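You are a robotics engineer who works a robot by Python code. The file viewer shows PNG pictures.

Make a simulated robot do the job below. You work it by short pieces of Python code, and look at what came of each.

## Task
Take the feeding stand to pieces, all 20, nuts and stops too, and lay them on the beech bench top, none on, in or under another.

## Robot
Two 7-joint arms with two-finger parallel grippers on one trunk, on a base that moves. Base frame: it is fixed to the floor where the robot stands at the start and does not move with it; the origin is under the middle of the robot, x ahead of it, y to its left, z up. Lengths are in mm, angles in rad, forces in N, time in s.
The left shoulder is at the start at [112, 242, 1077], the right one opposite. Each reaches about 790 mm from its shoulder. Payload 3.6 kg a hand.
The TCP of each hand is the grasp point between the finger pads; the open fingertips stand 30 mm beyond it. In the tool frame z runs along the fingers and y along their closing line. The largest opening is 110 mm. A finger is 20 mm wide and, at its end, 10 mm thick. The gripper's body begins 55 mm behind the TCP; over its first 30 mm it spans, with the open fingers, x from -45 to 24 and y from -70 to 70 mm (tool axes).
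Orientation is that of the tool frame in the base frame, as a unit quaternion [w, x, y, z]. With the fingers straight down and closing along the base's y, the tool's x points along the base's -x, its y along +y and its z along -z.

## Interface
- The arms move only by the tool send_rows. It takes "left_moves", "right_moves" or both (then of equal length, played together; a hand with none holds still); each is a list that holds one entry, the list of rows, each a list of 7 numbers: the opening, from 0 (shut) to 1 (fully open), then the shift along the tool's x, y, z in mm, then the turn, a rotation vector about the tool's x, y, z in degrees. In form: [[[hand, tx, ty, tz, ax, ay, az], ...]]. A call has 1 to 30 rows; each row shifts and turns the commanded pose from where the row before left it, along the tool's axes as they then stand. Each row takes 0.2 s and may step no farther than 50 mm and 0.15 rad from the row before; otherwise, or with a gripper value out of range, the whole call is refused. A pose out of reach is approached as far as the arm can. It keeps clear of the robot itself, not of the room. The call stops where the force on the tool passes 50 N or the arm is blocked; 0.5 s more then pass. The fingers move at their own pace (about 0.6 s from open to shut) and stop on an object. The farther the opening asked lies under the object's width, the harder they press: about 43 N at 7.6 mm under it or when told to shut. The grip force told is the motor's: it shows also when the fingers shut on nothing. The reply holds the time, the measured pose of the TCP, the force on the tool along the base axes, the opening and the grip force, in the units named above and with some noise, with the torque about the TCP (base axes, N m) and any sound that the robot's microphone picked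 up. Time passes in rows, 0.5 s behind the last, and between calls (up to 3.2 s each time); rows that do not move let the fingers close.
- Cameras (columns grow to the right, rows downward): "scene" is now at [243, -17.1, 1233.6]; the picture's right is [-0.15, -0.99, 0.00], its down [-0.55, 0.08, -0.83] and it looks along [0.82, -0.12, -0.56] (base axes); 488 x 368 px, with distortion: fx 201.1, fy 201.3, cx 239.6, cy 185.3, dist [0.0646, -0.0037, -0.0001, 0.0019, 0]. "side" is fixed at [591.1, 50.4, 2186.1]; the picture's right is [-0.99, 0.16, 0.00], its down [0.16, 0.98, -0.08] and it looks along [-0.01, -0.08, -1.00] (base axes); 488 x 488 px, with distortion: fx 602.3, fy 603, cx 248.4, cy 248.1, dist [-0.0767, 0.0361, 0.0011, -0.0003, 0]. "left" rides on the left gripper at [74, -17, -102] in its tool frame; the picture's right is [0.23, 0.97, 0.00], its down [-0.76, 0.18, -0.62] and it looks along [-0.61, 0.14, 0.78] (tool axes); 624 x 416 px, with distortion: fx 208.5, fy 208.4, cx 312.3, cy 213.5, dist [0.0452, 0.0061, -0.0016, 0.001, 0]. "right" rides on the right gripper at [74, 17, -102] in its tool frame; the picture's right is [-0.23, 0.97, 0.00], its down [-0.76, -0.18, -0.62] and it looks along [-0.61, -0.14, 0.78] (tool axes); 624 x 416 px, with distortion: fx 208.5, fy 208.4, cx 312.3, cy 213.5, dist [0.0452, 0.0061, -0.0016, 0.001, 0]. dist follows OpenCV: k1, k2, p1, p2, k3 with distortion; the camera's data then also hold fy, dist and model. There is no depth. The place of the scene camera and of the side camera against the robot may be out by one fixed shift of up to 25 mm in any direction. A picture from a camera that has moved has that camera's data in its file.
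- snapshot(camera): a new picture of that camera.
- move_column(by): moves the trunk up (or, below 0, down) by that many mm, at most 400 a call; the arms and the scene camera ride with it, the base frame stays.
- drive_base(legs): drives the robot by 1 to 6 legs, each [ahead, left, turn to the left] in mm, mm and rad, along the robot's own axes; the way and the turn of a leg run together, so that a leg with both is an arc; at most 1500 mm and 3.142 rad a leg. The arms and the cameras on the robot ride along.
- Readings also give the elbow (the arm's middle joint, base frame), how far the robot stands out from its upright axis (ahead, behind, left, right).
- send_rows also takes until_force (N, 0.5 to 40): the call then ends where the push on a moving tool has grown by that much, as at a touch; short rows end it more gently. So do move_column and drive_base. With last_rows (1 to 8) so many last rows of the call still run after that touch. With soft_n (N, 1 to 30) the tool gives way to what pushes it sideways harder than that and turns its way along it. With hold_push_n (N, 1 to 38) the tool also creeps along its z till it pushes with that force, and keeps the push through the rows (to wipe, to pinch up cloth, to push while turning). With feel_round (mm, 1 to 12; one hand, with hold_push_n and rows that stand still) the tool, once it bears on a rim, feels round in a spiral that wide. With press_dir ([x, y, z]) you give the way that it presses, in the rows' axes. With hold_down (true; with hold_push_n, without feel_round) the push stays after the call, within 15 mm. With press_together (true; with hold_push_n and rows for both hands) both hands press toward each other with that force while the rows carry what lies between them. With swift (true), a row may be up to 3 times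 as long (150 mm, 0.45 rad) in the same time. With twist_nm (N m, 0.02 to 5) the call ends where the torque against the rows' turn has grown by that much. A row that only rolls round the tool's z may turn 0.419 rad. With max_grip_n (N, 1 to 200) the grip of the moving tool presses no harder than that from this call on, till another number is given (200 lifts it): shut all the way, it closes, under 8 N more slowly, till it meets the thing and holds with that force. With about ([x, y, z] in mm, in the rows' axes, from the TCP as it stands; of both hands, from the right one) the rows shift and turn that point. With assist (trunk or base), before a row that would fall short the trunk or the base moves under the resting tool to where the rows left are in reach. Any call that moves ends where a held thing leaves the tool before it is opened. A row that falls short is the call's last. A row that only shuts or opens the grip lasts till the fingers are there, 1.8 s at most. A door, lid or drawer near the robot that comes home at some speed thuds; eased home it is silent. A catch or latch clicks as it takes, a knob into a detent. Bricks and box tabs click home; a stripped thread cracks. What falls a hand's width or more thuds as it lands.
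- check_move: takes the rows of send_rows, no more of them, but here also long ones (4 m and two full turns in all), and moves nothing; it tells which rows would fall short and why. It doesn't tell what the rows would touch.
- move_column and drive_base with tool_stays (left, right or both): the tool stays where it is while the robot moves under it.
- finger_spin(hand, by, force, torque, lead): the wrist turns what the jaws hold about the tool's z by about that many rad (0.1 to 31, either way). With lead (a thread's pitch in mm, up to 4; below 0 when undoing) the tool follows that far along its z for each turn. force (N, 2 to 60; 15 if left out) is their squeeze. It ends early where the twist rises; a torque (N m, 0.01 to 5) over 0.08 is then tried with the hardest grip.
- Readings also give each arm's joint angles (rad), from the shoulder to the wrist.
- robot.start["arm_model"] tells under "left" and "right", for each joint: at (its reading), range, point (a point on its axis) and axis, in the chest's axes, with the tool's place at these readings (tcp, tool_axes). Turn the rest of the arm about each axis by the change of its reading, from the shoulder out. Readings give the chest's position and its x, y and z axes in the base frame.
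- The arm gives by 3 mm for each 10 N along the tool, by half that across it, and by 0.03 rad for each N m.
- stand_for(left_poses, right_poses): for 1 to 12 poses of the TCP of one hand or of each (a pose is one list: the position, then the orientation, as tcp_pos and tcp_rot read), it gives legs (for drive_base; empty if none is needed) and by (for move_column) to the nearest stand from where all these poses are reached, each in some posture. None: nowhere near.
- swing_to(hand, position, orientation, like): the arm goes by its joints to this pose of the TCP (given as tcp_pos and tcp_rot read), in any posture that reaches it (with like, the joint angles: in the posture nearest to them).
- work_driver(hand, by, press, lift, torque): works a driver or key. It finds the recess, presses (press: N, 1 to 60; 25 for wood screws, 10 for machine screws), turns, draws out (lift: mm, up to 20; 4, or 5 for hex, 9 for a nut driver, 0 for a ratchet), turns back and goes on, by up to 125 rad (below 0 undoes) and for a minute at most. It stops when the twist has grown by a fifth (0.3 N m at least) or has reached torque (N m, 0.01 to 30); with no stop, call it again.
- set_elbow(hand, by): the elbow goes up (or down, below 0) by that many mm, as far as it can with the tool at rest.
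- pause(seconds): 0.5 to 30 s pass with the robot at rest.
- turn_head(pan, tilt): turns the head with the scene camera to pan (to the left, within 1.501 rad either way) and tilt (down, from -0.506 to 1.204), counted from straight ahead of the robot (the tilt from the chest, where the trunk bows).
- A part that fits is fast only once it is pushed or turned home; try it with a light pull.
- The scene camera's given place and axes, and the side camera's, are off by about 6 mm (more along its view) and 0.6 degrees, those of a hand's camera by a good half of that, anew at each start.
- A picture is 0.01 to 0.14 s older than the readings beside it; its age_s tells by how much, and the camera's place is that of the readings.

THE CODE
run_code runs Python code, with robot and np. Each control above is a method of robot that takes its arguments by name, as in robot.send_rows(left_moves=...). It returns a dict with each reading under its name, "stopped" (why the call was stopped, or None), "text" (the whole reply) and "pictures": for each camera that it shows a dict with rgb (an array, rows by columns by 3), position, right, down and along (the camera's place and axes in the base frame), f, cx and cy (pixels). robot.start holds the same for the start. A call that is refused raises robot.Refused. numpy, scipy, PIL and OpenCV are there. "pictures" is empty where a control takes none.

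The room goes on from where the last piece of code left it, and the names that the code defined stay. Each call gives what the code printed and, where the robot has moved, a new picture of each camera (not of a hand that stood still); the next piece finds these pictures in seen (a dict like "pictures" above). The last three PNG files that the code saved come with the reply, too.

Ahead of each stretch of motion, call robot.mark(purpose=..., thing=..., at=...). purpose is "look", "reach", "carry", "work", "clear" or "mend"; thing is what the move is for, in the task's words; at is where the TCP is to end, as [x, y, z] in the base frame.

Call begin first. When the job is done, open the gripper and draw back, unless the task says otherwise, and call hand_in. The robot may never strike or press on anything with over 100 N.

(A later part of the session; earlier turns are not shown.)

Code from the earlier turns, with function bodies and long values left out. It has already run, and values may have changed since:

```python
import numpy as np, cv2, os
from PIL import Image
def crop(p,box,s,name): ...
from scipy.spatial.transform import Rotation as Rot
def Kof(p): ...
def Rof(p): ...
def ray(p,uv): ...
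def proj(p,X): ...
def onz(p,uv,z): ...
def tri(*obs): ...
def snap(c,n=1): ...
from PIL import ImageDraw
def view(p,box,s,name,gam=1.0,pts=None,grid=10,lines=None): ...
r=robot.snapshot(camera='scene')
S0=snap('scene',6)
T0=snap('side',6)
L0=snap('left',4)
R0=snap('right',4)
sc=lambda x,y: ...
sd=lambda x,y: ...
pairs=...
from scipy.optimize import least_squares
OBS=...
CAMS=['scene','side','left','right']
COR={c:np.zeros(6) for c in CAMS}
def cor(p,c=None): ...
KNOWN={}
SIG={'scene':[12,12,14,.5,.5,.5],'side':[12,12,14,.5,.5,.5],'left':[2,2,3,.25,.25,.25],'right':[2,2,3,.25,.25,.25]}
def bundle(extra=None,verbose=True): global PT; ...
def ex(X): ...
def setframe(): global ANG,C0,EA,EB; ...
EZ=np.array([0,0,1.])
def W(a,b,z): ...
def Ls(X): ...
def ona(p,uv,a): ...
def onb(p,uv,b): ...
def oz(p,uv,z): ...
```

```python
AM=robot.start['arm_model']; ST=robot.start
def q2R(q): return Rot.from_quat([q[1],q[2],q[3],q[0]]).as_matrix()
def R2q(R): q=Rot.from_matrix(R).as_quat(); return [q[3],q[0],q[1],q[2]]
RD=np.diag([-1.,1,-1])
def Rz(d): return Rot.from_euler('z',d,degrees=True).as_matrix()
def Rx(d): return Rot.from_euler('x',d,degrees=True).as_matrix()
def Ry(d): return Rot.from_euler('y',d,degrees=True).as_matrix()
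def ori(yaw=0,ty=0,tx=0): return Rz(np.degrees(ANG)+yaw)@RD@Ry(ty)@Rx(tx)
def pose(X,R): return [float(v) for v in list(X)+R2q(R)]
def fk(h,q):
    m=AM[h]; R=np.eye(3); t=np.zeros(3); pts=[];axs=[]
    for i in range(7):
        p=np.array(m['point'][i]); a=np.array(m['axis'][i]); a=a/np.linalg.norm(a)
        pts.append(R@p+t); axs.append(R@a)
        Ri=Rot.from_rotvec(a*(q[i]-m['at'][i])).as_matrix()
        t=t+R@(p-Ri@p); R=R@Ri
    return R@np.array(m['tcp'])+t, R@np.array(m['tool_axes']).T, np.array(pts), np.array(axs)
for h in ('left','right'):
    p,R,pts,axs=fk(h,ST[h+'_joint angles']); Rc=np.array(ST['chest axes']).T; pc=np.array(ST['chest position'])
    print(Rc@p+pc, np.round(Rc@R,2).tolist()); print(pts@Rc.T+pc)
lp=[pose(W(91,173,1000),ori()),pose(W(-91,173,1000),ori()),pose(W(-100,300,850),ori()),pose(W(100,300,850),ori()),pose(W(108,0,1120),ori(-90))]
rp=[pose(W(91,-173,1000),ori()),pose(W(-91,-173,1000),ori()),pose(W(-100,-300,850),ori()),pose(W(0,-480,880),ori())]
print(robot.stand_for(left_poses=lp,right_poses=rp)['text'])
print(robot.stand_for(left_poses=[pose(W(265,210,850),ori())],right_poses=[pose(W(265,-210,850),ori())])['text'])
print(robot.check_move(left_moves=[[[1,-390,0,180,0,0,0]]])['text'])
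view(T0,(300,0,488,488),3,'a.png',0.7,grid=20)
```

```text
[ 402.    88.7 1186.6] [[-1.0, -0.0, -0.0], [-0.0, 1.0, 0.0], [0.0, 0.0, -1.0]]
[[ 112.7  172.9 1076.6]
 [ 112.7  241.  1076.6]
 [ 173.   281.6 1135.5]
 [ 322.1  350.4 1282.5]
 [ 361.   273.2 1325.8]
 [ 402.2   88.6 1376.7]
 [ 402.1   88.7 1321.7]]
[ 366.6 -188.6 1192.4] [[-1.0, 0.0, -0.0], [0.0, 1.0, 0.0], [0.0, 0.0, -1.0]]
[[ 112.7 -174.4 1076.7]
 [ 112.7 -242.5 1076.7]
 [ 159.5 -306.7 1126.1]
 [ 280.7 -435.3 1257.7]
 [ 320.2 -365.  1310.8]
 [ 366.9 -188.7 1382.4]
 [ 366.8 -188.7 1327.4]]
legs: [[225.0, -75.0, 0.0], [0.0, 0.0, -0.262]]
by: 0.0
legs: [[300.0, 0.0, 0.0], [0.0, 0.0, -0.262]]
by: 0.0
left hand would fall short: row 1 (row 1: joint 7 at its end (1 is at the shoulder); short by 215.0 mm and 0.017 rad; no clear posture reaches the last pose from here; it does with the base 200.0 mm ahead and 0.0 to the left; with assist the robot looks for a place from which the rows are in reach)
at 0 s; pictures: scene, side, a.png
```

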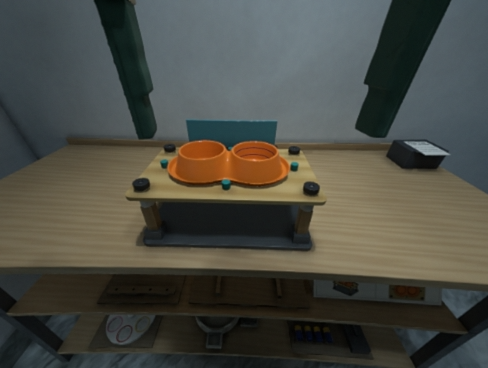

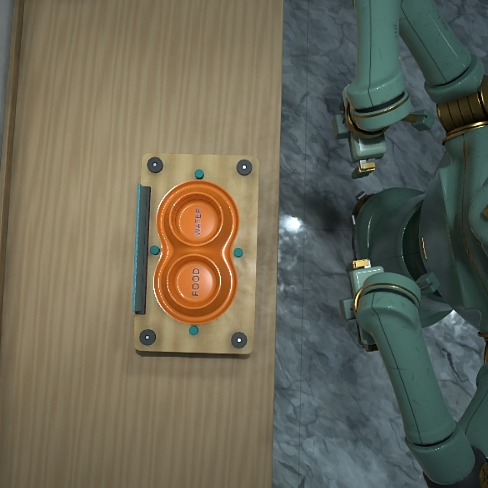

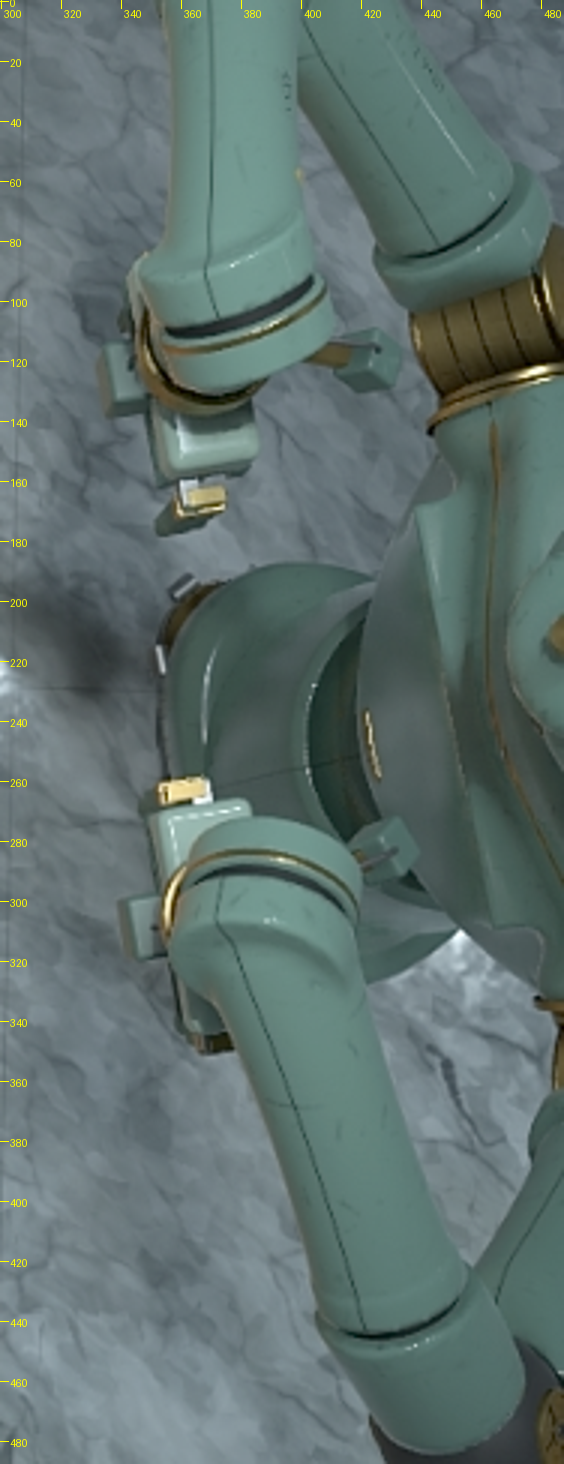

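```python
def rod(a,t):
    K=np.array([[0,-a[2],a[1]],[a[2],0,-a[0]],[-a[1],a[0],0]]); return np.eye(3)+np.sin(t)*K+(1-np.cos(t))*K@K
AMn={h:(np.array(AM[h]['point']),np.array(AM[h]['axis'])/np.linalg.norm(AM[h]['axis'],axis=1)[:,None],np.array(AM[h]['at']),np.array(AM[h]['tcp']),np.array(AM[h]['tool_axes']).T,np.array(AM[h]['range'])) for h in AM}
def fk(h,q):
    Pn,An,at,tcp,TA,_=AMn[h]; R=np.eye(3); t=np.zeros(3); pts=[];axs=[]
    for i in range(7):
        p=Pn[i];a=An[i]; pts.append(R@p+t); axs.append(R@a); Ri=rod(a,q[i]-at[i]); t=t+R@(p-Ri@p); R=R@Ri
    return R@tcp+t,R@TA,np.array(pts),np.array(axs)
def ik(h,q,X,R,pc,Rc,it=25,k=0.03):
    q=np.array(q,float); Xc=Rc.T@(X-pc); Rt=Rc.T@R; rg=AMn[h][5]; mid=rg.mean(1); hw=(rg[:,1]-rg[:,0])/2
    for i in range(it):
        p,Rr,pts,axs=fk(h,q); e=np.r_[(Xc-p)/300,cv2.Rodrigues(Rt@Rr.T)[0].ravel()]
        J=np.vstack([np.cross(axs,p-pts).T/300,axs.T]); Ji=J.T@np.linalg.inv(J@J.T+1e-3*np.eye(6))
        dq=Ji@e
        if i<it-5: dq-=k*(np.eye(7)-Ji@J)@(((q-mid)/hw)**5)
        q=np.clip(q+dq*min(1,.3/max(abs(dq).max(),1e-9)),rg[:,0],rg[:,1])
    p,Rr,pts,axs=fk(h,q)
    return q,np.linalg.norm(Xc-p),pts@Rc.T+pc
def track(h,q,wps,pc,Rc):
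    p,R,_,_=fk(h,q); X=Rc@p+pc; R=Rc@R
    for nm,X2,R2 in wps:
        rv=Rot.from_matrix(R2@R.T).as_rotvec(); n=8; w=0
        for s in np.linspace(0,1,n+1)[1:]:
            q,e,pts=ik(h,q,X+(X2-X)*s,Rot.from_rotvec(rv*s).as_matrix()@R,pc,Rc,it=12); w=max(w,e)
        X,R=X2,R2
        print(f'{nm:8s}',np.round(q,2).tolist(),'err %.1f'%w,'elbow',Ls(pts[3]))
for dz in (0,150):
    Rb=Rz(np.degrees(ANG)); pc=W(-470,0,0)+Rb@np.array([94,0,1081.5+dz]); Rc=Rb@np.array(ST['chest axes']).T
    print('dz',dz)
    track('right',ST['right_joint angles'],[('guard',W(108,0,1055),ori(-90)),('guardup',W(108,0,1140),ori(-90)),('bowl',W(0,0,1020),ori(-179)),('bowlup',W(0,0,1080),ori(-179)),('bowldn',W(0,-480,873),ori(-179)),('bowldn2',W(0,-480,873),ori(-269)),('nutFR',W(-91,-173,998),ori(-180)),('nutFR',W(-91,-173,998),ori(-90)),('nutBR',W(91,-173,998),ori(-180)),('stopF',W(-83,0,998),ori(-180)),('p',W(-120,-300,850),ori(-180)),('p',W(120,-300,850),ori(-180)),('p',W(200,-300,850),ori(-180))],pc,Rc)
```

```text
dz 0
guard    [2.22, 0.04, -1.65, 1.03, -1.94, 2.12, -1.3] err 0.0 elbow [ -66.9 -224.6 1193.1]
guardup  [2.42, -0.09, -1.81, 0.72, -1.82, 2.31, -1.6] err 0.0 elbow [ -96.9 -184.  1241. ]
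bowl     [2.17, 0.22, -1.55, 1.64, -1.89, 2.0, 0.76] err 0.0 elbow [ -64.8 -280.7 1181.9]
bowlup   [2.34, 0.2, -1.59, 1.53, -1.76, 2.05, 0.65] err 0.0 elbow [ -85.1 -273.5 1228.5]
bowldn   [2.12, 1.41, -1.94, 1.75, -2.1, 1.79, -0.24] err 0.0 elbow [-280.8 -545.3 1088.2]
bowldn2  [1.93, 1.42, -1.72, 1.75, -2.14, 1.83, 1.31] err 0.0 elbow [-281.4 -545.7 1079.6]
nutFR    [2.16, 0.85, -1.5, 2.31, -1.87, 2.03, 0.81] err 0.0 elbow [-141.8 -455.8 1153.2]
nutFR    [2.27, 0.85, -1.62, 2.31, -1.79, 1.93, -0.74] err 0.0 elbow [-149.7 -456.  1172.4]
nutBR    [2.16, 0.59, -1.7, 1.56, -1.96, 2.0, 0.3] err 0.0 elbow [ -96.4 -392.2 1163. ]
stopF    [2.15, 0.24, -1.51, 1.96, -1.85, 1.92, 1.11] err 0.0 elbow [ -63.9 -288.6 1176. ]
p        [1.99, 1.38, -1.9, 2.49, -2.23, 1.73, 0.58] err 0.0 elbow [-271.8 -543.1 1080.7]
p        [1.9, 0.82, -1.8, 1.48, -2.02, 1.68, 0.14] err 0.0 elbow [-123.2 -449.7 1086.7]
p        [1.87, 0.54, -1.8, 0.94, -1.94, 1.7, -0.14] err 0.0 elbow [ -75.6 -378.8 1079.6]
dz 150
guard    [1.92, 0.11, -1.64, 1.22, -2.06, 1.87, -1.05] err 0.0 elbow [ -45.  -245.6 1251. ]
guardup  [2.12, 0.08, -1.7, 1.16, -1.9, 1.95, -1.14] err 0.0 elbow [ -56.3 -237.7 1313.5]
bowl     [1.85, 0.23, -1.65, 1.74, -2.13, 1.81, 0.92] err 0.0 elbow [ -47.  -284.9 1230.9]
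bowlup   [2.03, 0.23, -1.66, 1.73, -1.96, 1.81, 0.9] err 0.0 elbow [ -52.4 -284.3 1284.9]
bowldn   [1.69, 1.29, -1.93, 1.6, -1.98, 1.27, -0.04] err 0.0 elbow [-248.5 -534.4 1200.9]
bowldn2  [1.52, 1.31, -1.71, 1.6, -2.05, 1.33, 1.5] err 0.0 elbow [-254.7 -535.3 1189. ]
nutFR    [1.82, 0.85, -1.71, 2.38, -2.24, 1.77, 0.98] err 0.0 elbow [-130.7 -458.  1219.7]
nutFR    [2.01, 0.82, -1.92, 2.38, -2.12, 1.59, -0.49] err 0.0 elbow [-126.7 -451.4 1258.6]
nutBR    [1.86, 0.62, -1.74, 1.62, -2.07, 1.71, 0.49] err 0.0 elbow [ -85.9 -398.1 1230.4]
stopF    [1.84, 0.23, -1.71, 2.03, -2.15, 1.73, 1.27] err 0.0 elbow [ -46.9 -284.6 1226.6]
p        [1.64, 1.21, -2.11, 2.27, -2.49, 1.29, 0.86] err 0.0 elbow [-228.8 -524.6 1186.6]
p        [1.62, 0.71, -1.85, 1.28, -1.99, 1.33, 0.23] err 0.0 elbow [-109.7 -423.6 1165.3]
p        [1.57, 0.38, -1.78, 0.59, -1.86, 1.42, -0.18] err 0.0 elbow [ -69.  -330.6 1142.3]
at 0 s; pictures: none, as the robot has not moved
```

```python
def legs_to(X,hd):
    x,y,h=ST['robot x, y, heading']; d=Rz(-np.degrees(h))@np.array([X[0]-x,X[1]-y,0]); t=hd-h
    if abs(t)>1e-4:
        M=np.array([[np.sin(t),-(1-np.cos(t))],[1-np.cos(t),np.sin(t)]])/t; v=np.linalg.solve(M,d[:2])
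    else: v=d[:2]
    return [[float(v[0]),float(v[1]),float(t)]]
def show(r,hs=('left','right')):
    print('t',r['time_s'],'stopped:',r['stopped'])
    for h in hs:
        R=q2R(r[h+'_tcp_rot']); e=Rot.from_matrix(Rz(-np.degrees(ANG))@R@RD).as_euler('ZYX',degrees=True)*[1,1,-1]
        print(' ',h,Ls(r[h+'_tcp_pos']),'ypr',e,'F',r[h+'_contact_force'],'T',r[h+'_wrist_torque'],'open',r[h+'_opening'],'grip',r[h+'_grip_force'],'q',np.round(r[h+'_joint angles'],2).tolist())
    std=set(robot.start.keys())
    for l in r['text'].split('\n'):
        if l.split(':')[0] not in std: print('  >',l)
def mark(p,t,X): robot.mark(purpose=p,thing=t,at=[round(float(v),1) for v in X])
L=legs_to(W(-478,0,0),ANG); print(L)
mark('reach','feeding stand',W(-478+367,-187,1192))
ST=robot.drive_base(legs=L); show(ST)
ST=robot.turn_head(pan=0,tilt=0.92); show(ST); print(ST['robot x, y, heading'],Ls(ST['chest position']),ST['pictures'].keys())
```

```text
[[200.54543501616234, 47.967522089303806, -0.18145119273392324]]
t 3.3 stopped: None
  left [ -76.1   95.8 1186.5] ypr [0.6 0.1 0. ] F [0.0, 0.3, -0.3] T [0.01, 0.0, 0.01] open 109.9 grip 0.1 q [2.6, 0.45, -1.53, 1.68, -1.67, 2.32, -2.65]
  right [-108.2 -182.6 1192.5] ypr [0.6 0.1 0. ] F [-0.6, 1.3, -0.2] T [0.0, -0.03, -0.01] open 110.0 grip 0.0 q [2.64, 0.75, -1.49, 1.88, -1.77, 2.53, -2.84]
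t 4.5 stopped: None
  left [ -75.9   96.  1186.3] ypr [0.6 0.1 0. ] F [0.1, 0.3, 0.3] T [0.01, 0.03, 0.02] open 109.9 grip 0.0 q [2.6, 0.45, -1.53, 1.68, -1.67, 2.32, -2.64]
  right [-108.2 -182.3 1192.3] ypr [0.6 0.1 0. ] F [0.2, 0.1, 0.7] T [0.01, 0.01, -0.01] open 110.0 grip 0.1 q [2.64, 0.75, -1.49, 1.88, -1.77, 2.53, -2.84]
[201.9, 28.7, -0.174] [-384.4    2.1 1082.1] dict_keys([])
at 5 s; pictures: scene, right, left, side
```

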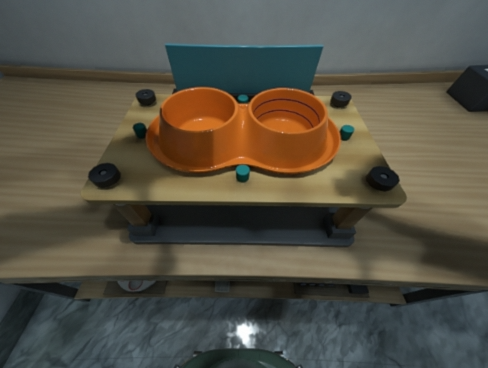

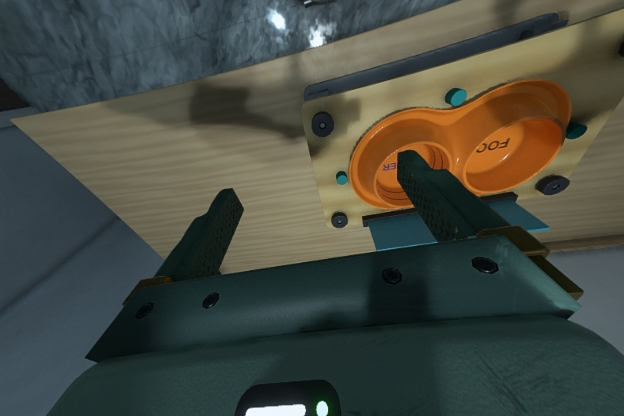

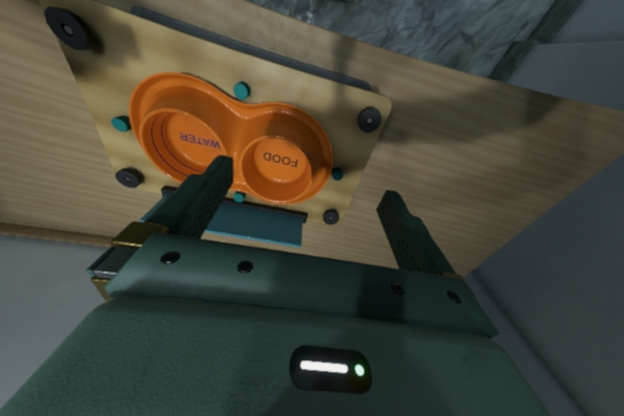

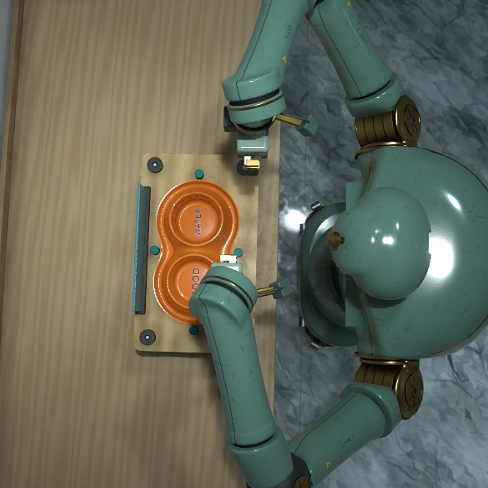

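```python
def snap(c,n=4):
    ps=[robot.snapshot(camera=c)['pictures'][c] for i in range(n)]
    p=dict(ps[-1]); p['rgb']=np.mean([q['rgb'].astype(float) for q in ps],0).round().astype(np.uint8)
    for k in ('position','right','down','along'): p[k]=np.mean([q[k] for q in ps],0)
    p['cam']=c; return p
def circ(X,r,n=24): t=np.linspace(0,2*np.pi,n+1); return np.array(X)+r*np.c_[np.cos(t),np.sin(t),0*t]
def montage(items,name,half=18,s=8,cols=5,gam=0.6):
    w=2*half*s; rows=-(-len(items)//cols); M=Image.new('RGB',(w*min(cols,len(items)),w*rows))
    for i,(p,nm,X,rad) in enumerate(items):
        uv=proj(cor(p),X)[0]; b=(int(round(uv[0]))-half,int(round(uv[1]))-half)
        a=(255*(p['rgb']/255.)**gam).astype(np.uint8)
        im=Image.fromarray(a).crop((b[0],b[1],b[0]+2*half,b[1]+2*half)).resize((w,w),Image.BICUBIC); d=ImageDraw.Draw(im)
        for u,v in list(proj(cor(p),circ(X,rad)))+[uv]:
            x,y=(u-b[0]+.5)*s,(v-b[1]+.5)*s; d.ellipse([x-1,y-1,x+1,y+1],fill='red')
        d.text((2,2),f"{p['cam']} {nm} {uv[0]:.1f},{uv[1]:.1f}",fill='white'); M.paste(im,(w*(i%cols),w*(i//cols)))
    M.save(name)
S1=snap('scene');L1=snap('left');R1=snap('right')
nm=[k for k in PT]
rad=lambda k:16 if k[0]=='n' else 9 if k[0]=='s' else 0
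for p,f in ((S1,'a.png'),(L1,'b.png'),(R1,'c.png')): montage([(p,k,PT[k],rad(k)) for k in nm],f)
```

```text
at 5 s; pictures: a.png, b.png, c.png
```

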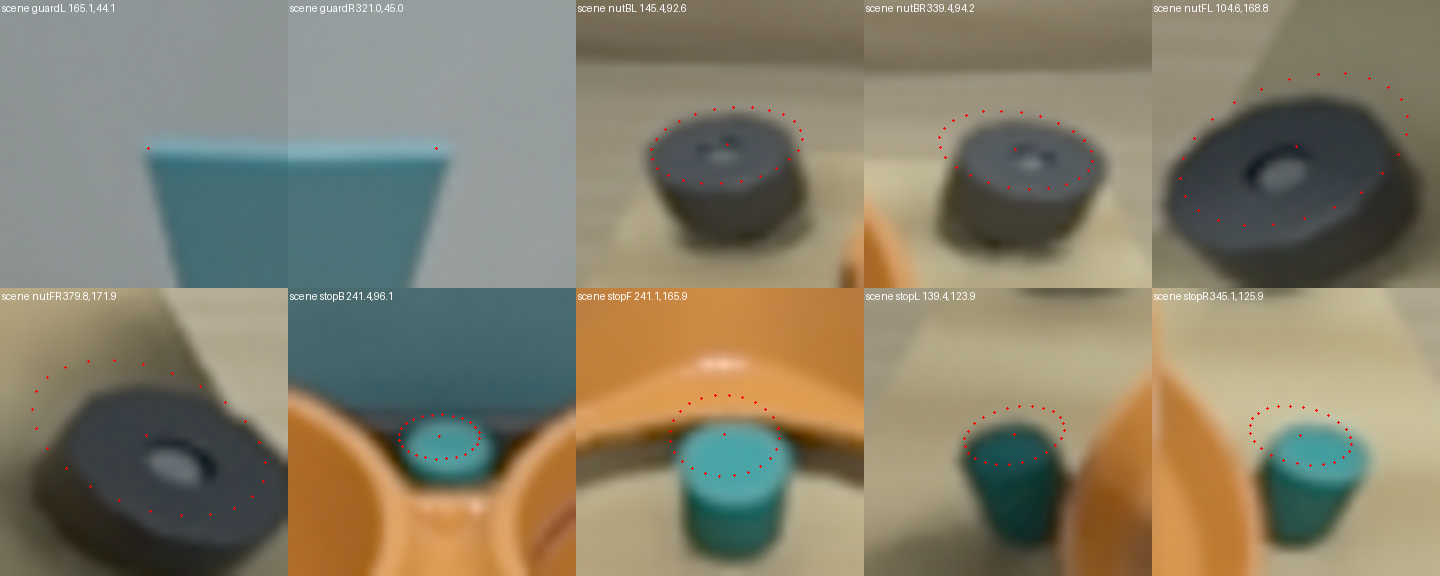

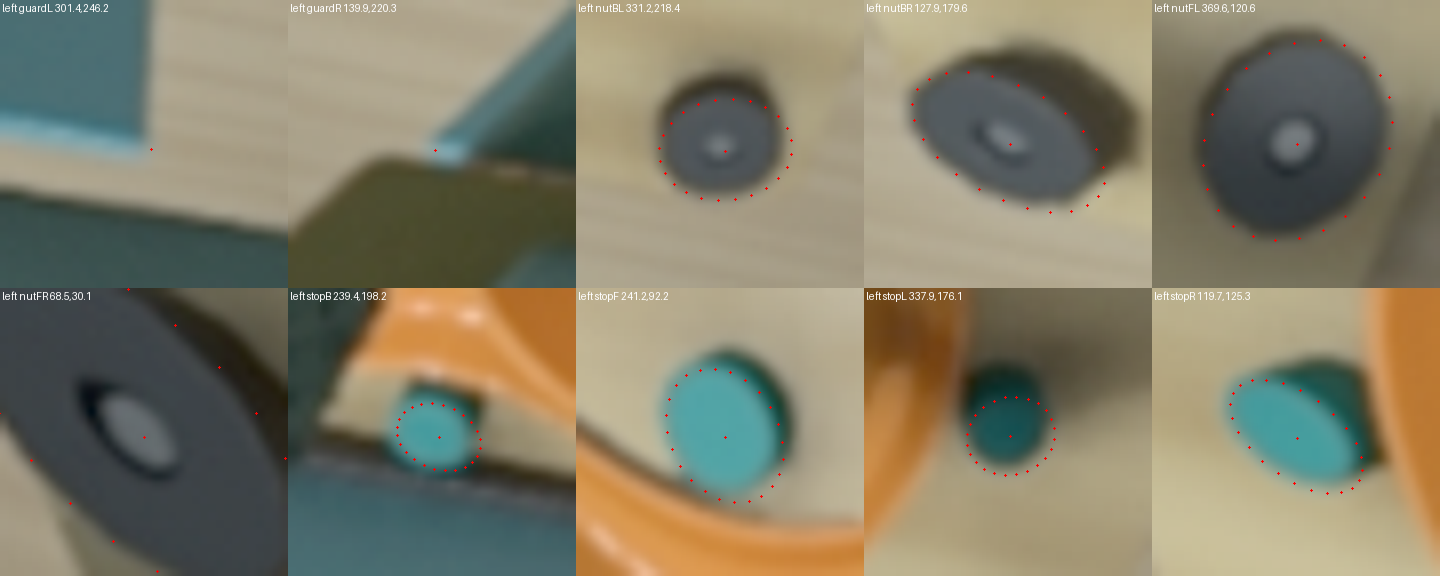

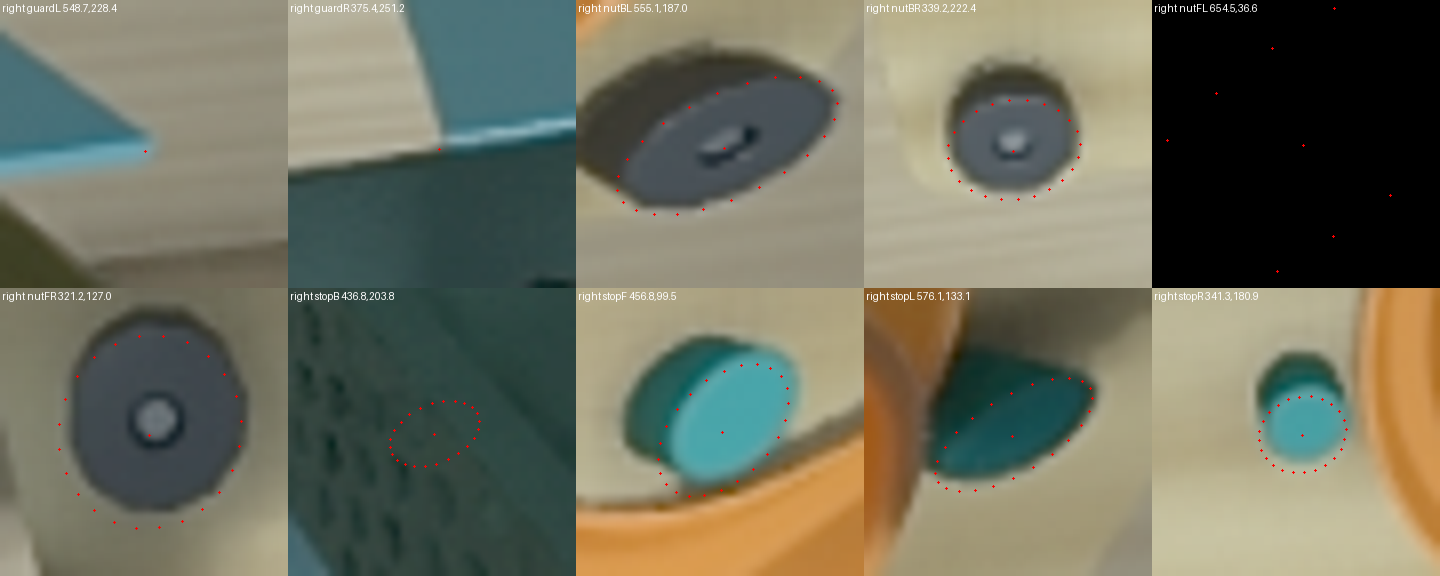

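```python
def addoff(p,d,s=8,sig=.5):
    for k,o in d.items(): OBS.append((p,k,tuple(proj(cor(p),PT[k])[0]+np.array(o)/s),sig))
addoff(S1,dict(guardL=(-4,2),guardR=(17,3),nutBL=(-7,8),nutBR=(17,10),nutFL=(-18,26),nutFR=(33,30),stopB=(9,8),stopF=(11,28),stopL=(-3,17),stopR=(16,18)))
addoff(L1,dict(guardL=(-8,-1),guardR=(-4,0),nutBL=(-5,-4),nutBR=(-8,-6),nutFL=(-2,-3),nutFR=(-14,-8),stopB=(-7,-3),stopF=(-5,-10),stopL=(-5,-6),stopR=(-5,-5)))
addoff(R1,dict(guardL=(6,-6),guardR=(1,-7),nutBL=(5,-4),nutBR=(-1,-6),nutFR=(10,-12),stopF=(11,-15),stopL=(3,-7),stopR=(2,-12)))
OBS=[o for o in OBS if o[0] is not S0]
bundle(ex); setframe(); print(C0,np.degrees(ANG))
for k in PT: print(k,Ls(PT[k]))
def rect(a0,a1,b0,b1,z,n=8):
    c=[(a0,b0),(a1,b0),(a1,b1),(a0,b1),(a0,b0)]
    return np.array([W(*(np.array(c[i])*(1-t)+np.array(c[i+1])*t),z) for i in range(4) for t in np.linspace(0,1,n)])
shapes=[rect(-120,120,-201,201,965),circ(W(0,60.5,1018),52),circ(W(0,-60.5,1018),52),rect(97,117,-128,128,977)]
view(S1,(80,30,420,260),4,'a.png',0.7,lines=[proj(cor(S1),s) for s in shapes])
view(L1,(100,50,400,260),5,'b.png',0.7,lines=[proj(cor(L1),s) for s in shapes])
view(R1,(295,60,600,260),5,'c.png',0.7)
```

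```text
cost 11.904792792208667 125
scene [0.55, 11.42, 14.38, 0.52, -0.38, 0.14]
side [3.29, 0.03, 11.1, 0.07, -0.16, 0.36]
left [0.89, 0.15, -4.31, 0.25, 0.09, 0.01]
right [-0.23, 0.94, 4.62, 0.06, -0.0, 0.04]
guardL [ 798.8   39.6 1054.3] [0.2, 0.1, 0.5, 0.2]
guardR [ 755.1 -196.8 1054.2] [0.1, 0.1, 0.3, 0.4]
nutBL [791.8  93.7 986.3] [0.1, 0.1, 0.2, 0.1]
nutBR [ 728.6 -244.9  986.3] [0.0, 0.1, 0.1, 0.1]
nutFL [614.7 127.  986.3] [0.1, 0.5, 0.3, 0.1, 0.2]
nutFR [ 551.7 -211.5  986.3] [0.1, 0.4, 0.2, 0.4, 0.2, 0.6]
stopB [754.1 -74.1 986.9] [0.3, 0.3, 0.1]
stopF [590.3 -43.5 986.9] [0.0, 0.5, 1.4, 0.2, 0.2, 0.1]
stopL [700.5  94.  986.8] [0.1, 0.2, 0.1, 0.0]
stopR [ 643.3 -212.3  986.7] [0.3, 0.3, 0.3, 0.4, 0.1, 0.3]
[671.7 -58.9   0. ] -10.566609287332554
guardL [ 106.8  120.2 1054.3]
guardR [ 107.3 -120.3 1054.2]
nutBL [ 90.1 172.1 986.3]
nutBR [  90.  -172.4  986.3]
nutFL [-90.1 172.3 986.3]
nutFR [ -90.  -172.   986.3]
stopB [ 83.8   0.2 986.9]
stopF [-82.8   0.3 986.9]
stopL [  0.3 155.6 986.8]
stopR [   0.2 -156.   986.7]
at 5 s; pictures: a.png, b.png, c.png
```

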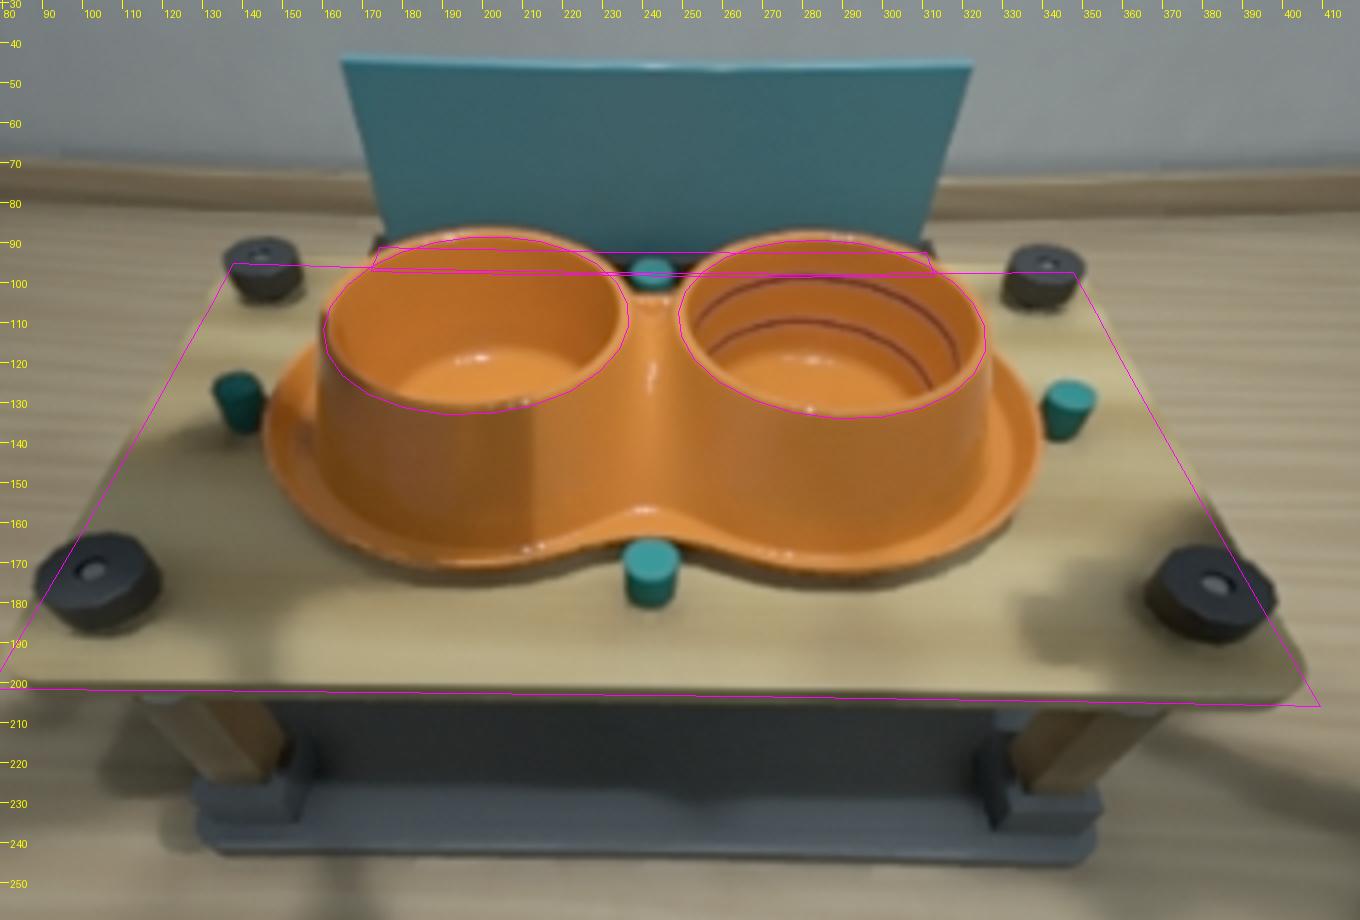

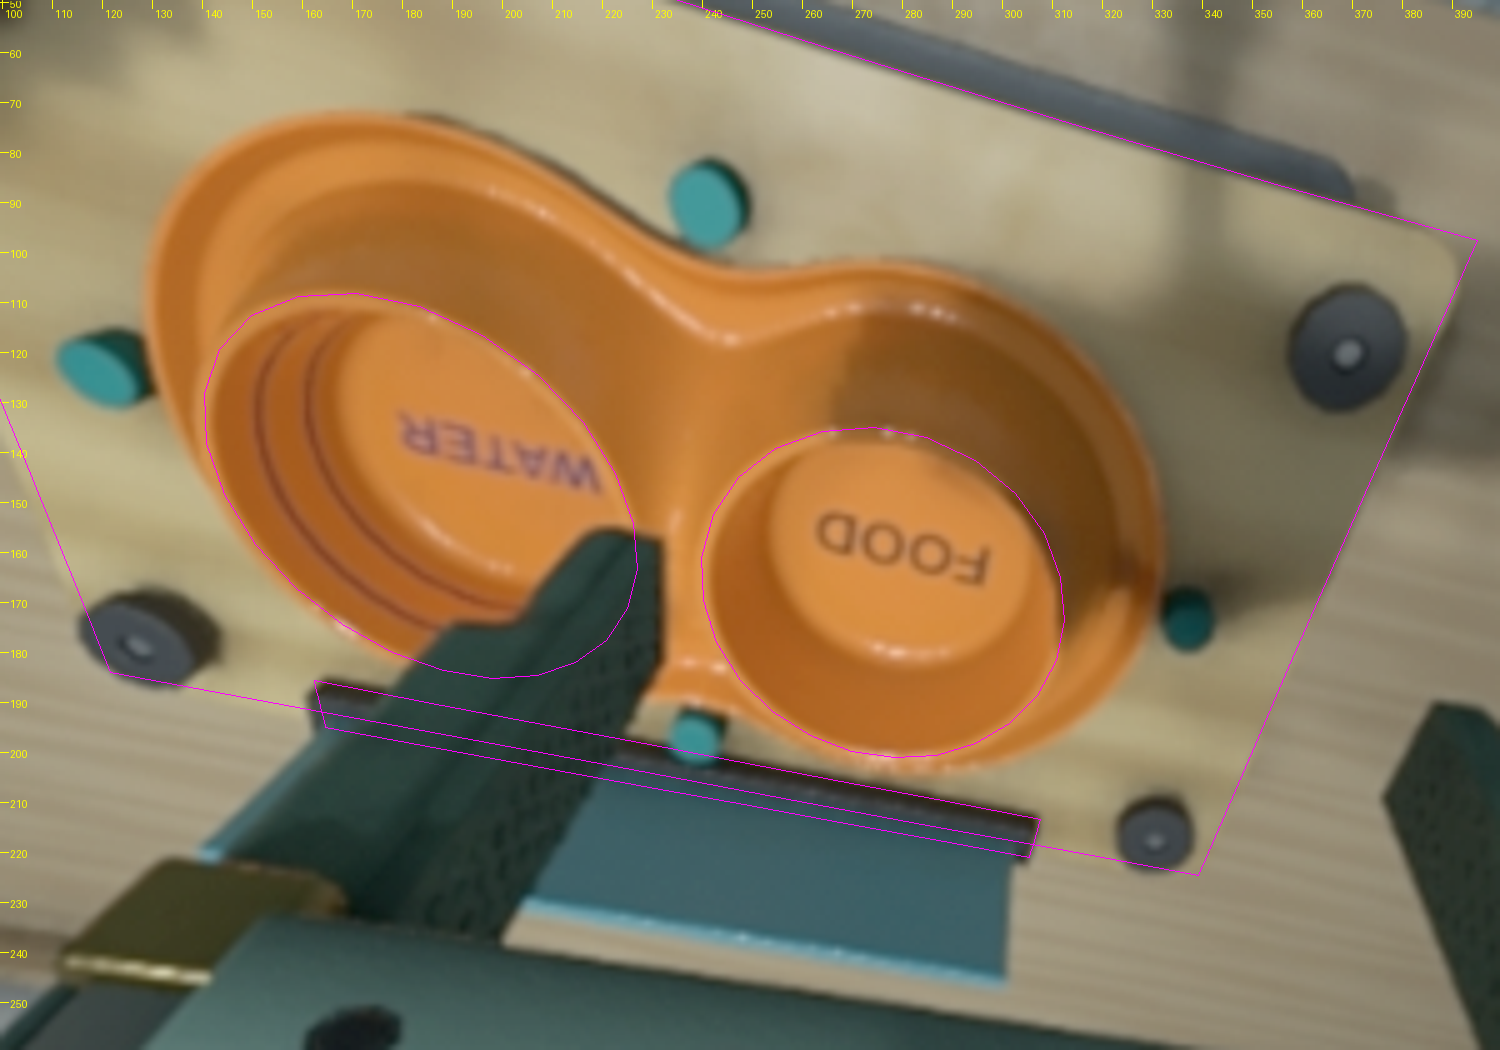

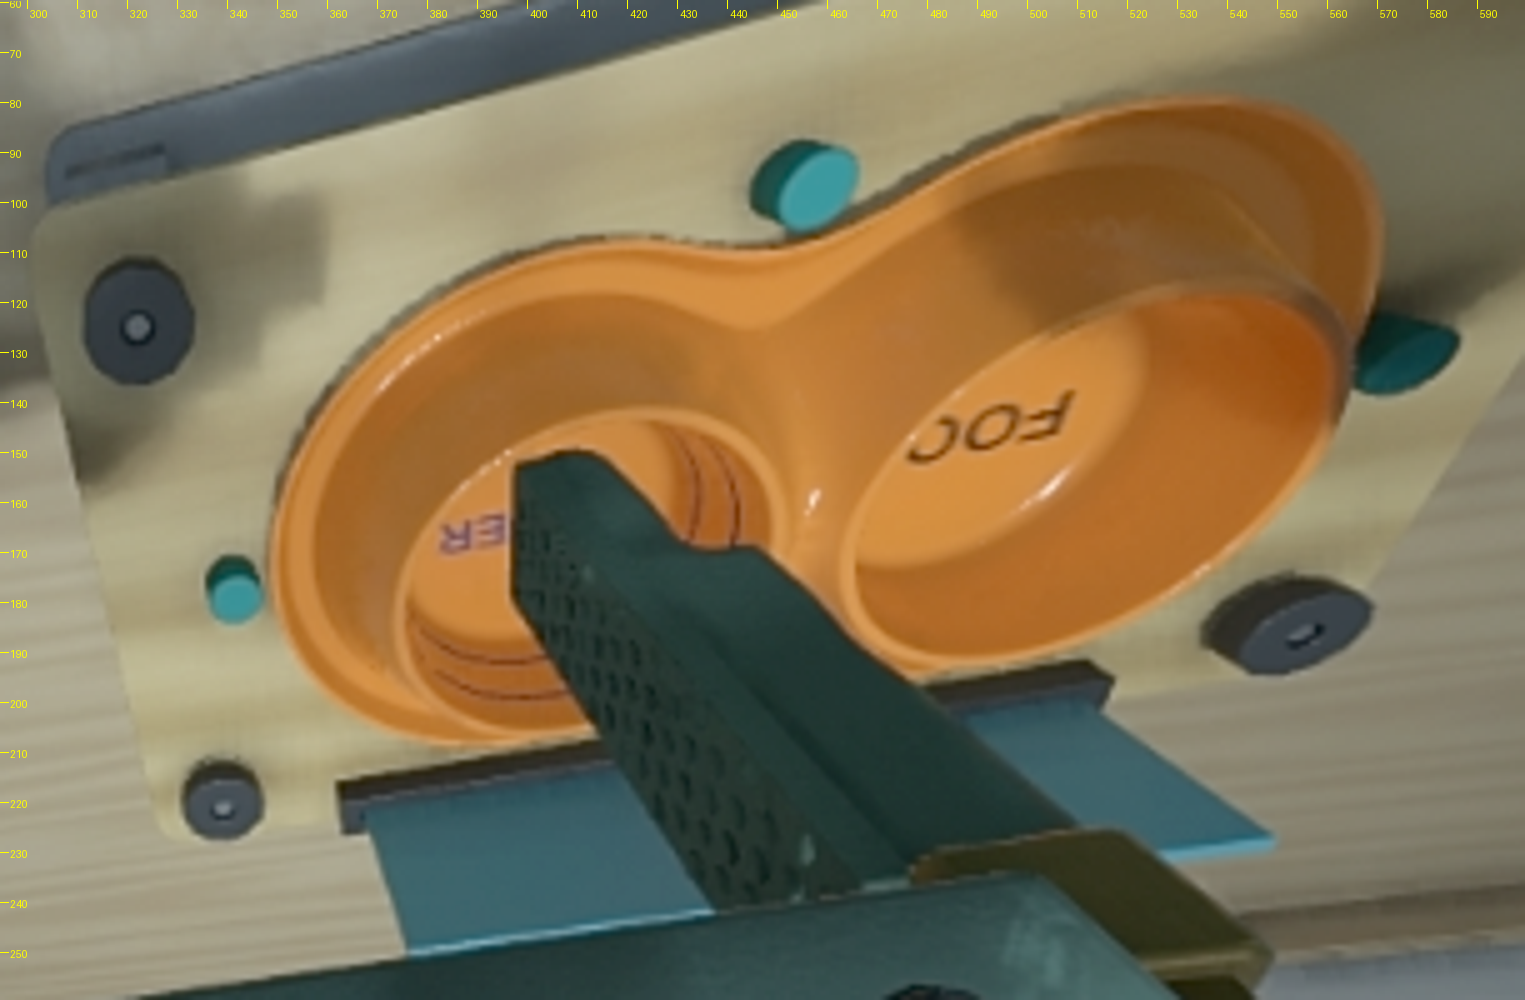

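```python
YAW={'left':0.,'right':0.}; OPEN={'left':110.,'right':110.}; CMD={'left':None,'right':None}
def meas(h,r=None):
    r=r or ST; R=q2R(r[h+'_tcp_rot']); e=Rot.from_matrix(Rz(-np.degrees(ANG))@R@RD).as_euler('ZYX',degrees=True)*[1,1,-1]
    e[0]+=360*np.round((YAW[h]-e[0])/360); return np.r_[Ls(r[h+'_tcp_pos']),e,OPEN[h]]
def cur(h): return meas(h) if CMD[h] is None else CMD[h].copy()
KEY=dict(a=0,b=1,z=2,yaw=3,ty=4,tx=5,o=6)
def path(h,wps,sm=2.0):
    s=cur(h); S=[s.copy()]; T=[0.]
    for w in wps:
        n=s.copy()
        for k,v in w.items():
            if k in KEY: n[KEY[k]]=v
            elif k[0]=='d' and k[1:] in KEY: n[KEY[k[1:]]]+=v
        ang=sum(np.degrees(Rot.from_matrix(ori(*(s+(n-s)*i/10)[3:6]).T@ori(*(s+(n-s)*(i+1)/10)[3:6])).magnitude()) for i in range(10))
        t=max(np.linalg.norm(n[:3]-s[:3])/w.get('v',40),ang/w.get('w',7.8),w.get('t',0),1e-3)
        T.append(T[-1]+t); S.append(n); s=n
    S=np.array(S); N=max(1,int(np.ceil(T[-1]+sm-1e-6))); ts=np.linspace(-sm/2,T[-1]+sm/2,N+1)
    off=np.linspace(-sm/2,sm/2,21)
    return np.array([[np.interp(t+off,T,S[:,j]).mean() for j in range(7)] for t in ts])
def torows(Pth):
    rows=[]
    for s,n in zip(Pth[:-1],Pth[1:]):
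        R=ori(*s[3:6]); R2=ori(*n[3:6])
        rows.append([float(np.clip(n[6]/110,0,1))]+[round(float(v),4) for v in list(R.T@(W(*n[:3])-W(*s[:3])))+list(np.degrees(Rot.from_matrix(R.T@R2).as_rotvec()))])
    return rows
def go(left=None,right=None,sm=2.0,check=True,dry=False,quiet=False,**kw):
    global ST
    Ps={h:path(h,w,sm) for h,w in (('left',left),('right',right)) if w}
    N=max(len(p) for p in Ps.values())
    Ps={h:np.vstack([p]+[p[-1:]]*(N-len(p))) for h,p in Ps.items()}
    rows={h:torows(p) for h,p in Ps.items()}
    for i in range(0,N-1,30):
        a={h+'_moves':[rows[h][i:i+30]] for h in rows}
        if check or dry:
            t=robot.check_move(**a)['text']
            if dry: print(N-1,'rows;',t); return
            if 'short' in t and 'would fall short' in t: print(t); raise RuntimeError('short')
        ST=robot.send_rows(**a,**kw)
        for h in rows:
            s=Ps[h][min(i+30,N-1)]; YAW[h]=s[3]; OPEN[h]=s[6]; CMD[h]=None if ST['stopped'] else s.copy()
        if ST['stopped']: break
    if not quiet: show(ST,list(rows))
    return ST['stopped']
def grip(left=None,right=None,n=1,**kw):
    global ST
    a={}
    for h,o in (('left',left),('right',right)):
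        if o is not None:
            a[h+'_moves']=[[[o/110,0,0,0,0,0,0]]*n]; OPEN[h]=o
            if CMD[h] is not None: CMD[h][6]=o
    ST=robot.send_rows(**a,**kw); show(ST,[k[:-6] for k in a])
w=[dict(a=107,b=0,z=1110,yaw=90,ty=0,tx=0,o=30),dict(z=1094,v=20)]
go(left=w,dry=True)
mark('reach','splash guard',W(107,0,1060))
go(left=w)
L2=snap('left'); 
view(L2,(150,0,500,300),4,'a.png',0.7,pts=proj(cor(L2),[PT[k] for k in PT]+[W(107,0,1054)]))
```

```text
15 rows; every row is in reach
t 8.6 stopped: None
  left [ 106.5    0.6 1094.8] ypr [90.  0. -0.] F [0.3, 0.5, 0.7] T [0.02, 0.01, 0.03] open 28.9 grip 0.1 q [2.31, -0.06, -1.72, 0.84, -1.88, 2.21, -1.46]
  > left joints allow a turn about the tool's z of: [1.571, -4.712]
at 9 s; pictures: scene, left, side, a.png
```

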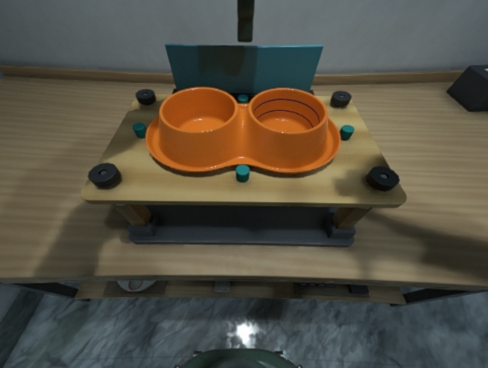

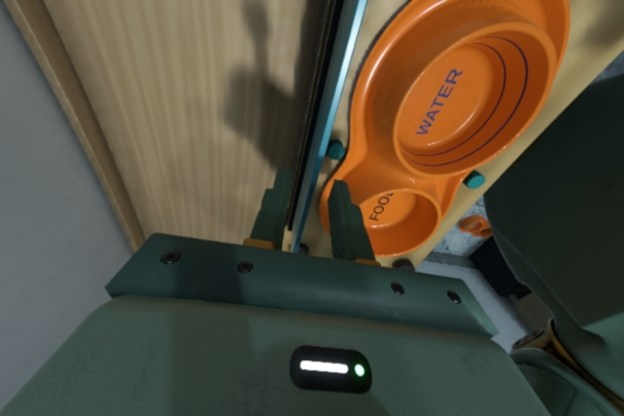

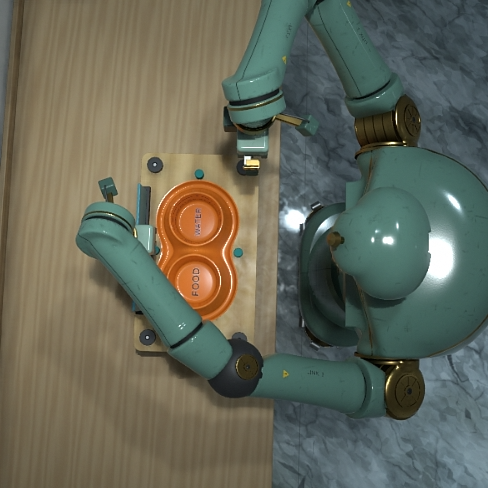

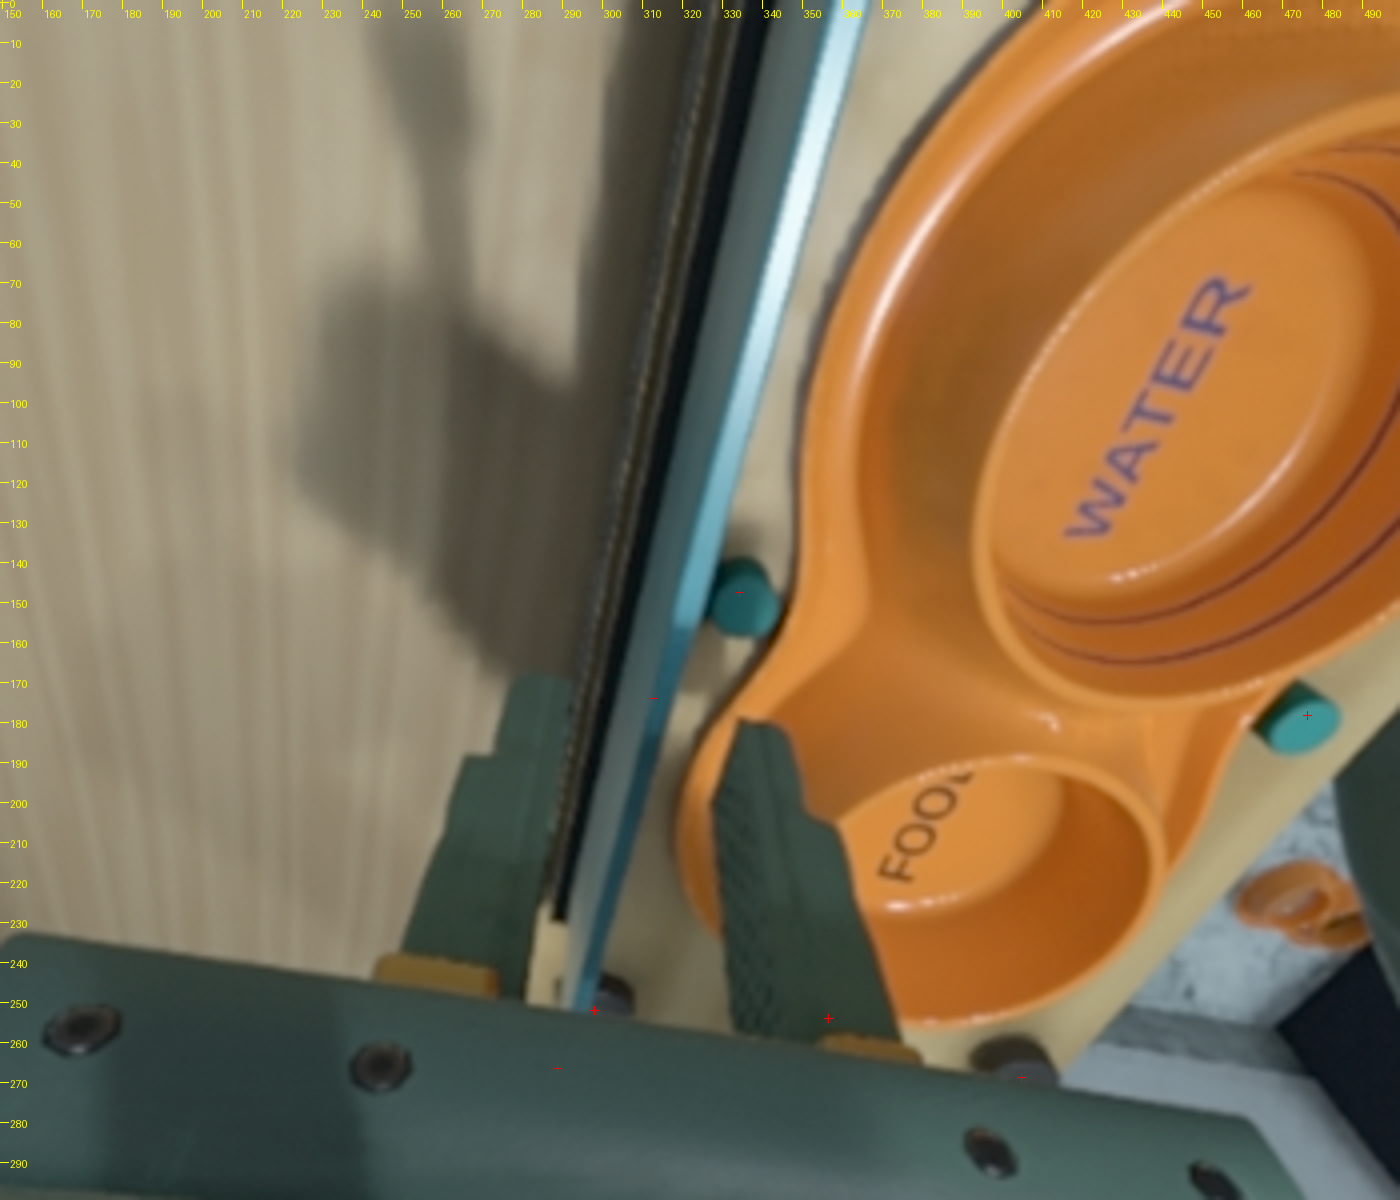

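```python
go(left=[dict(z=1060,v=18)],sm=1)
grip(left=0,max_grip_n=30)
mark('work','splash guard',W(107,0,1085))
go(left=[dict(z=1085,v=8)],sm=1,until_force=9)
S2=snap('scene'); view(S2,(140,0,350,130),6,'a.png',0.7)
```

```text
t 9.6 stopped: None
  left [ 108.8   -1.2 1060.8] ypr [90.1 -0.2 -0. ] F [-0.4, -0.5, 0.0] T [-0.04, 0.01, 0.01] open 28.9 grip 0.1 q [2.25, -0.01, -1.69, 0.94, -1.89, 2.12, -1.35]
  > left joints allow a turn about the tool's z of: [1.571, -4.712]
t 11.0 stopped: None
  left [ 105.7   -1.4 1060.4] ypr [89.9 -0.  -0.4] F [-4.3, 1.1, 0.7] T [0.05, 0.3, 0.04] open 4.6 grip 43.2 q [2.25, -0.02, -1.7, 0.94, -1.88, 2.13, -1.36]
  > left_mean force: [-1.13, 0.05, 0.44]
  > right_mean force: [0.07, -0.09, 0.02]
  > left joints allow a turn about the tool's z of: [1.571, -4.712]
t 12.7 stopped: None
  left [ 108.2   -1.5 1086.8] ypr [89.9 -0.1  0.1] F [0.1, 0.5, -0.9] T [0.0, 0.01, -0.01] open 4.6 grip 26.4 q [2.3, -0.04, -1.71, 0.88, -1.87, 2.17, -1.42]
  > left joints allow a turn about the tool's z of: [1.571, -4.712]
at 13 s; pictures: scene, left, side, a.png
```

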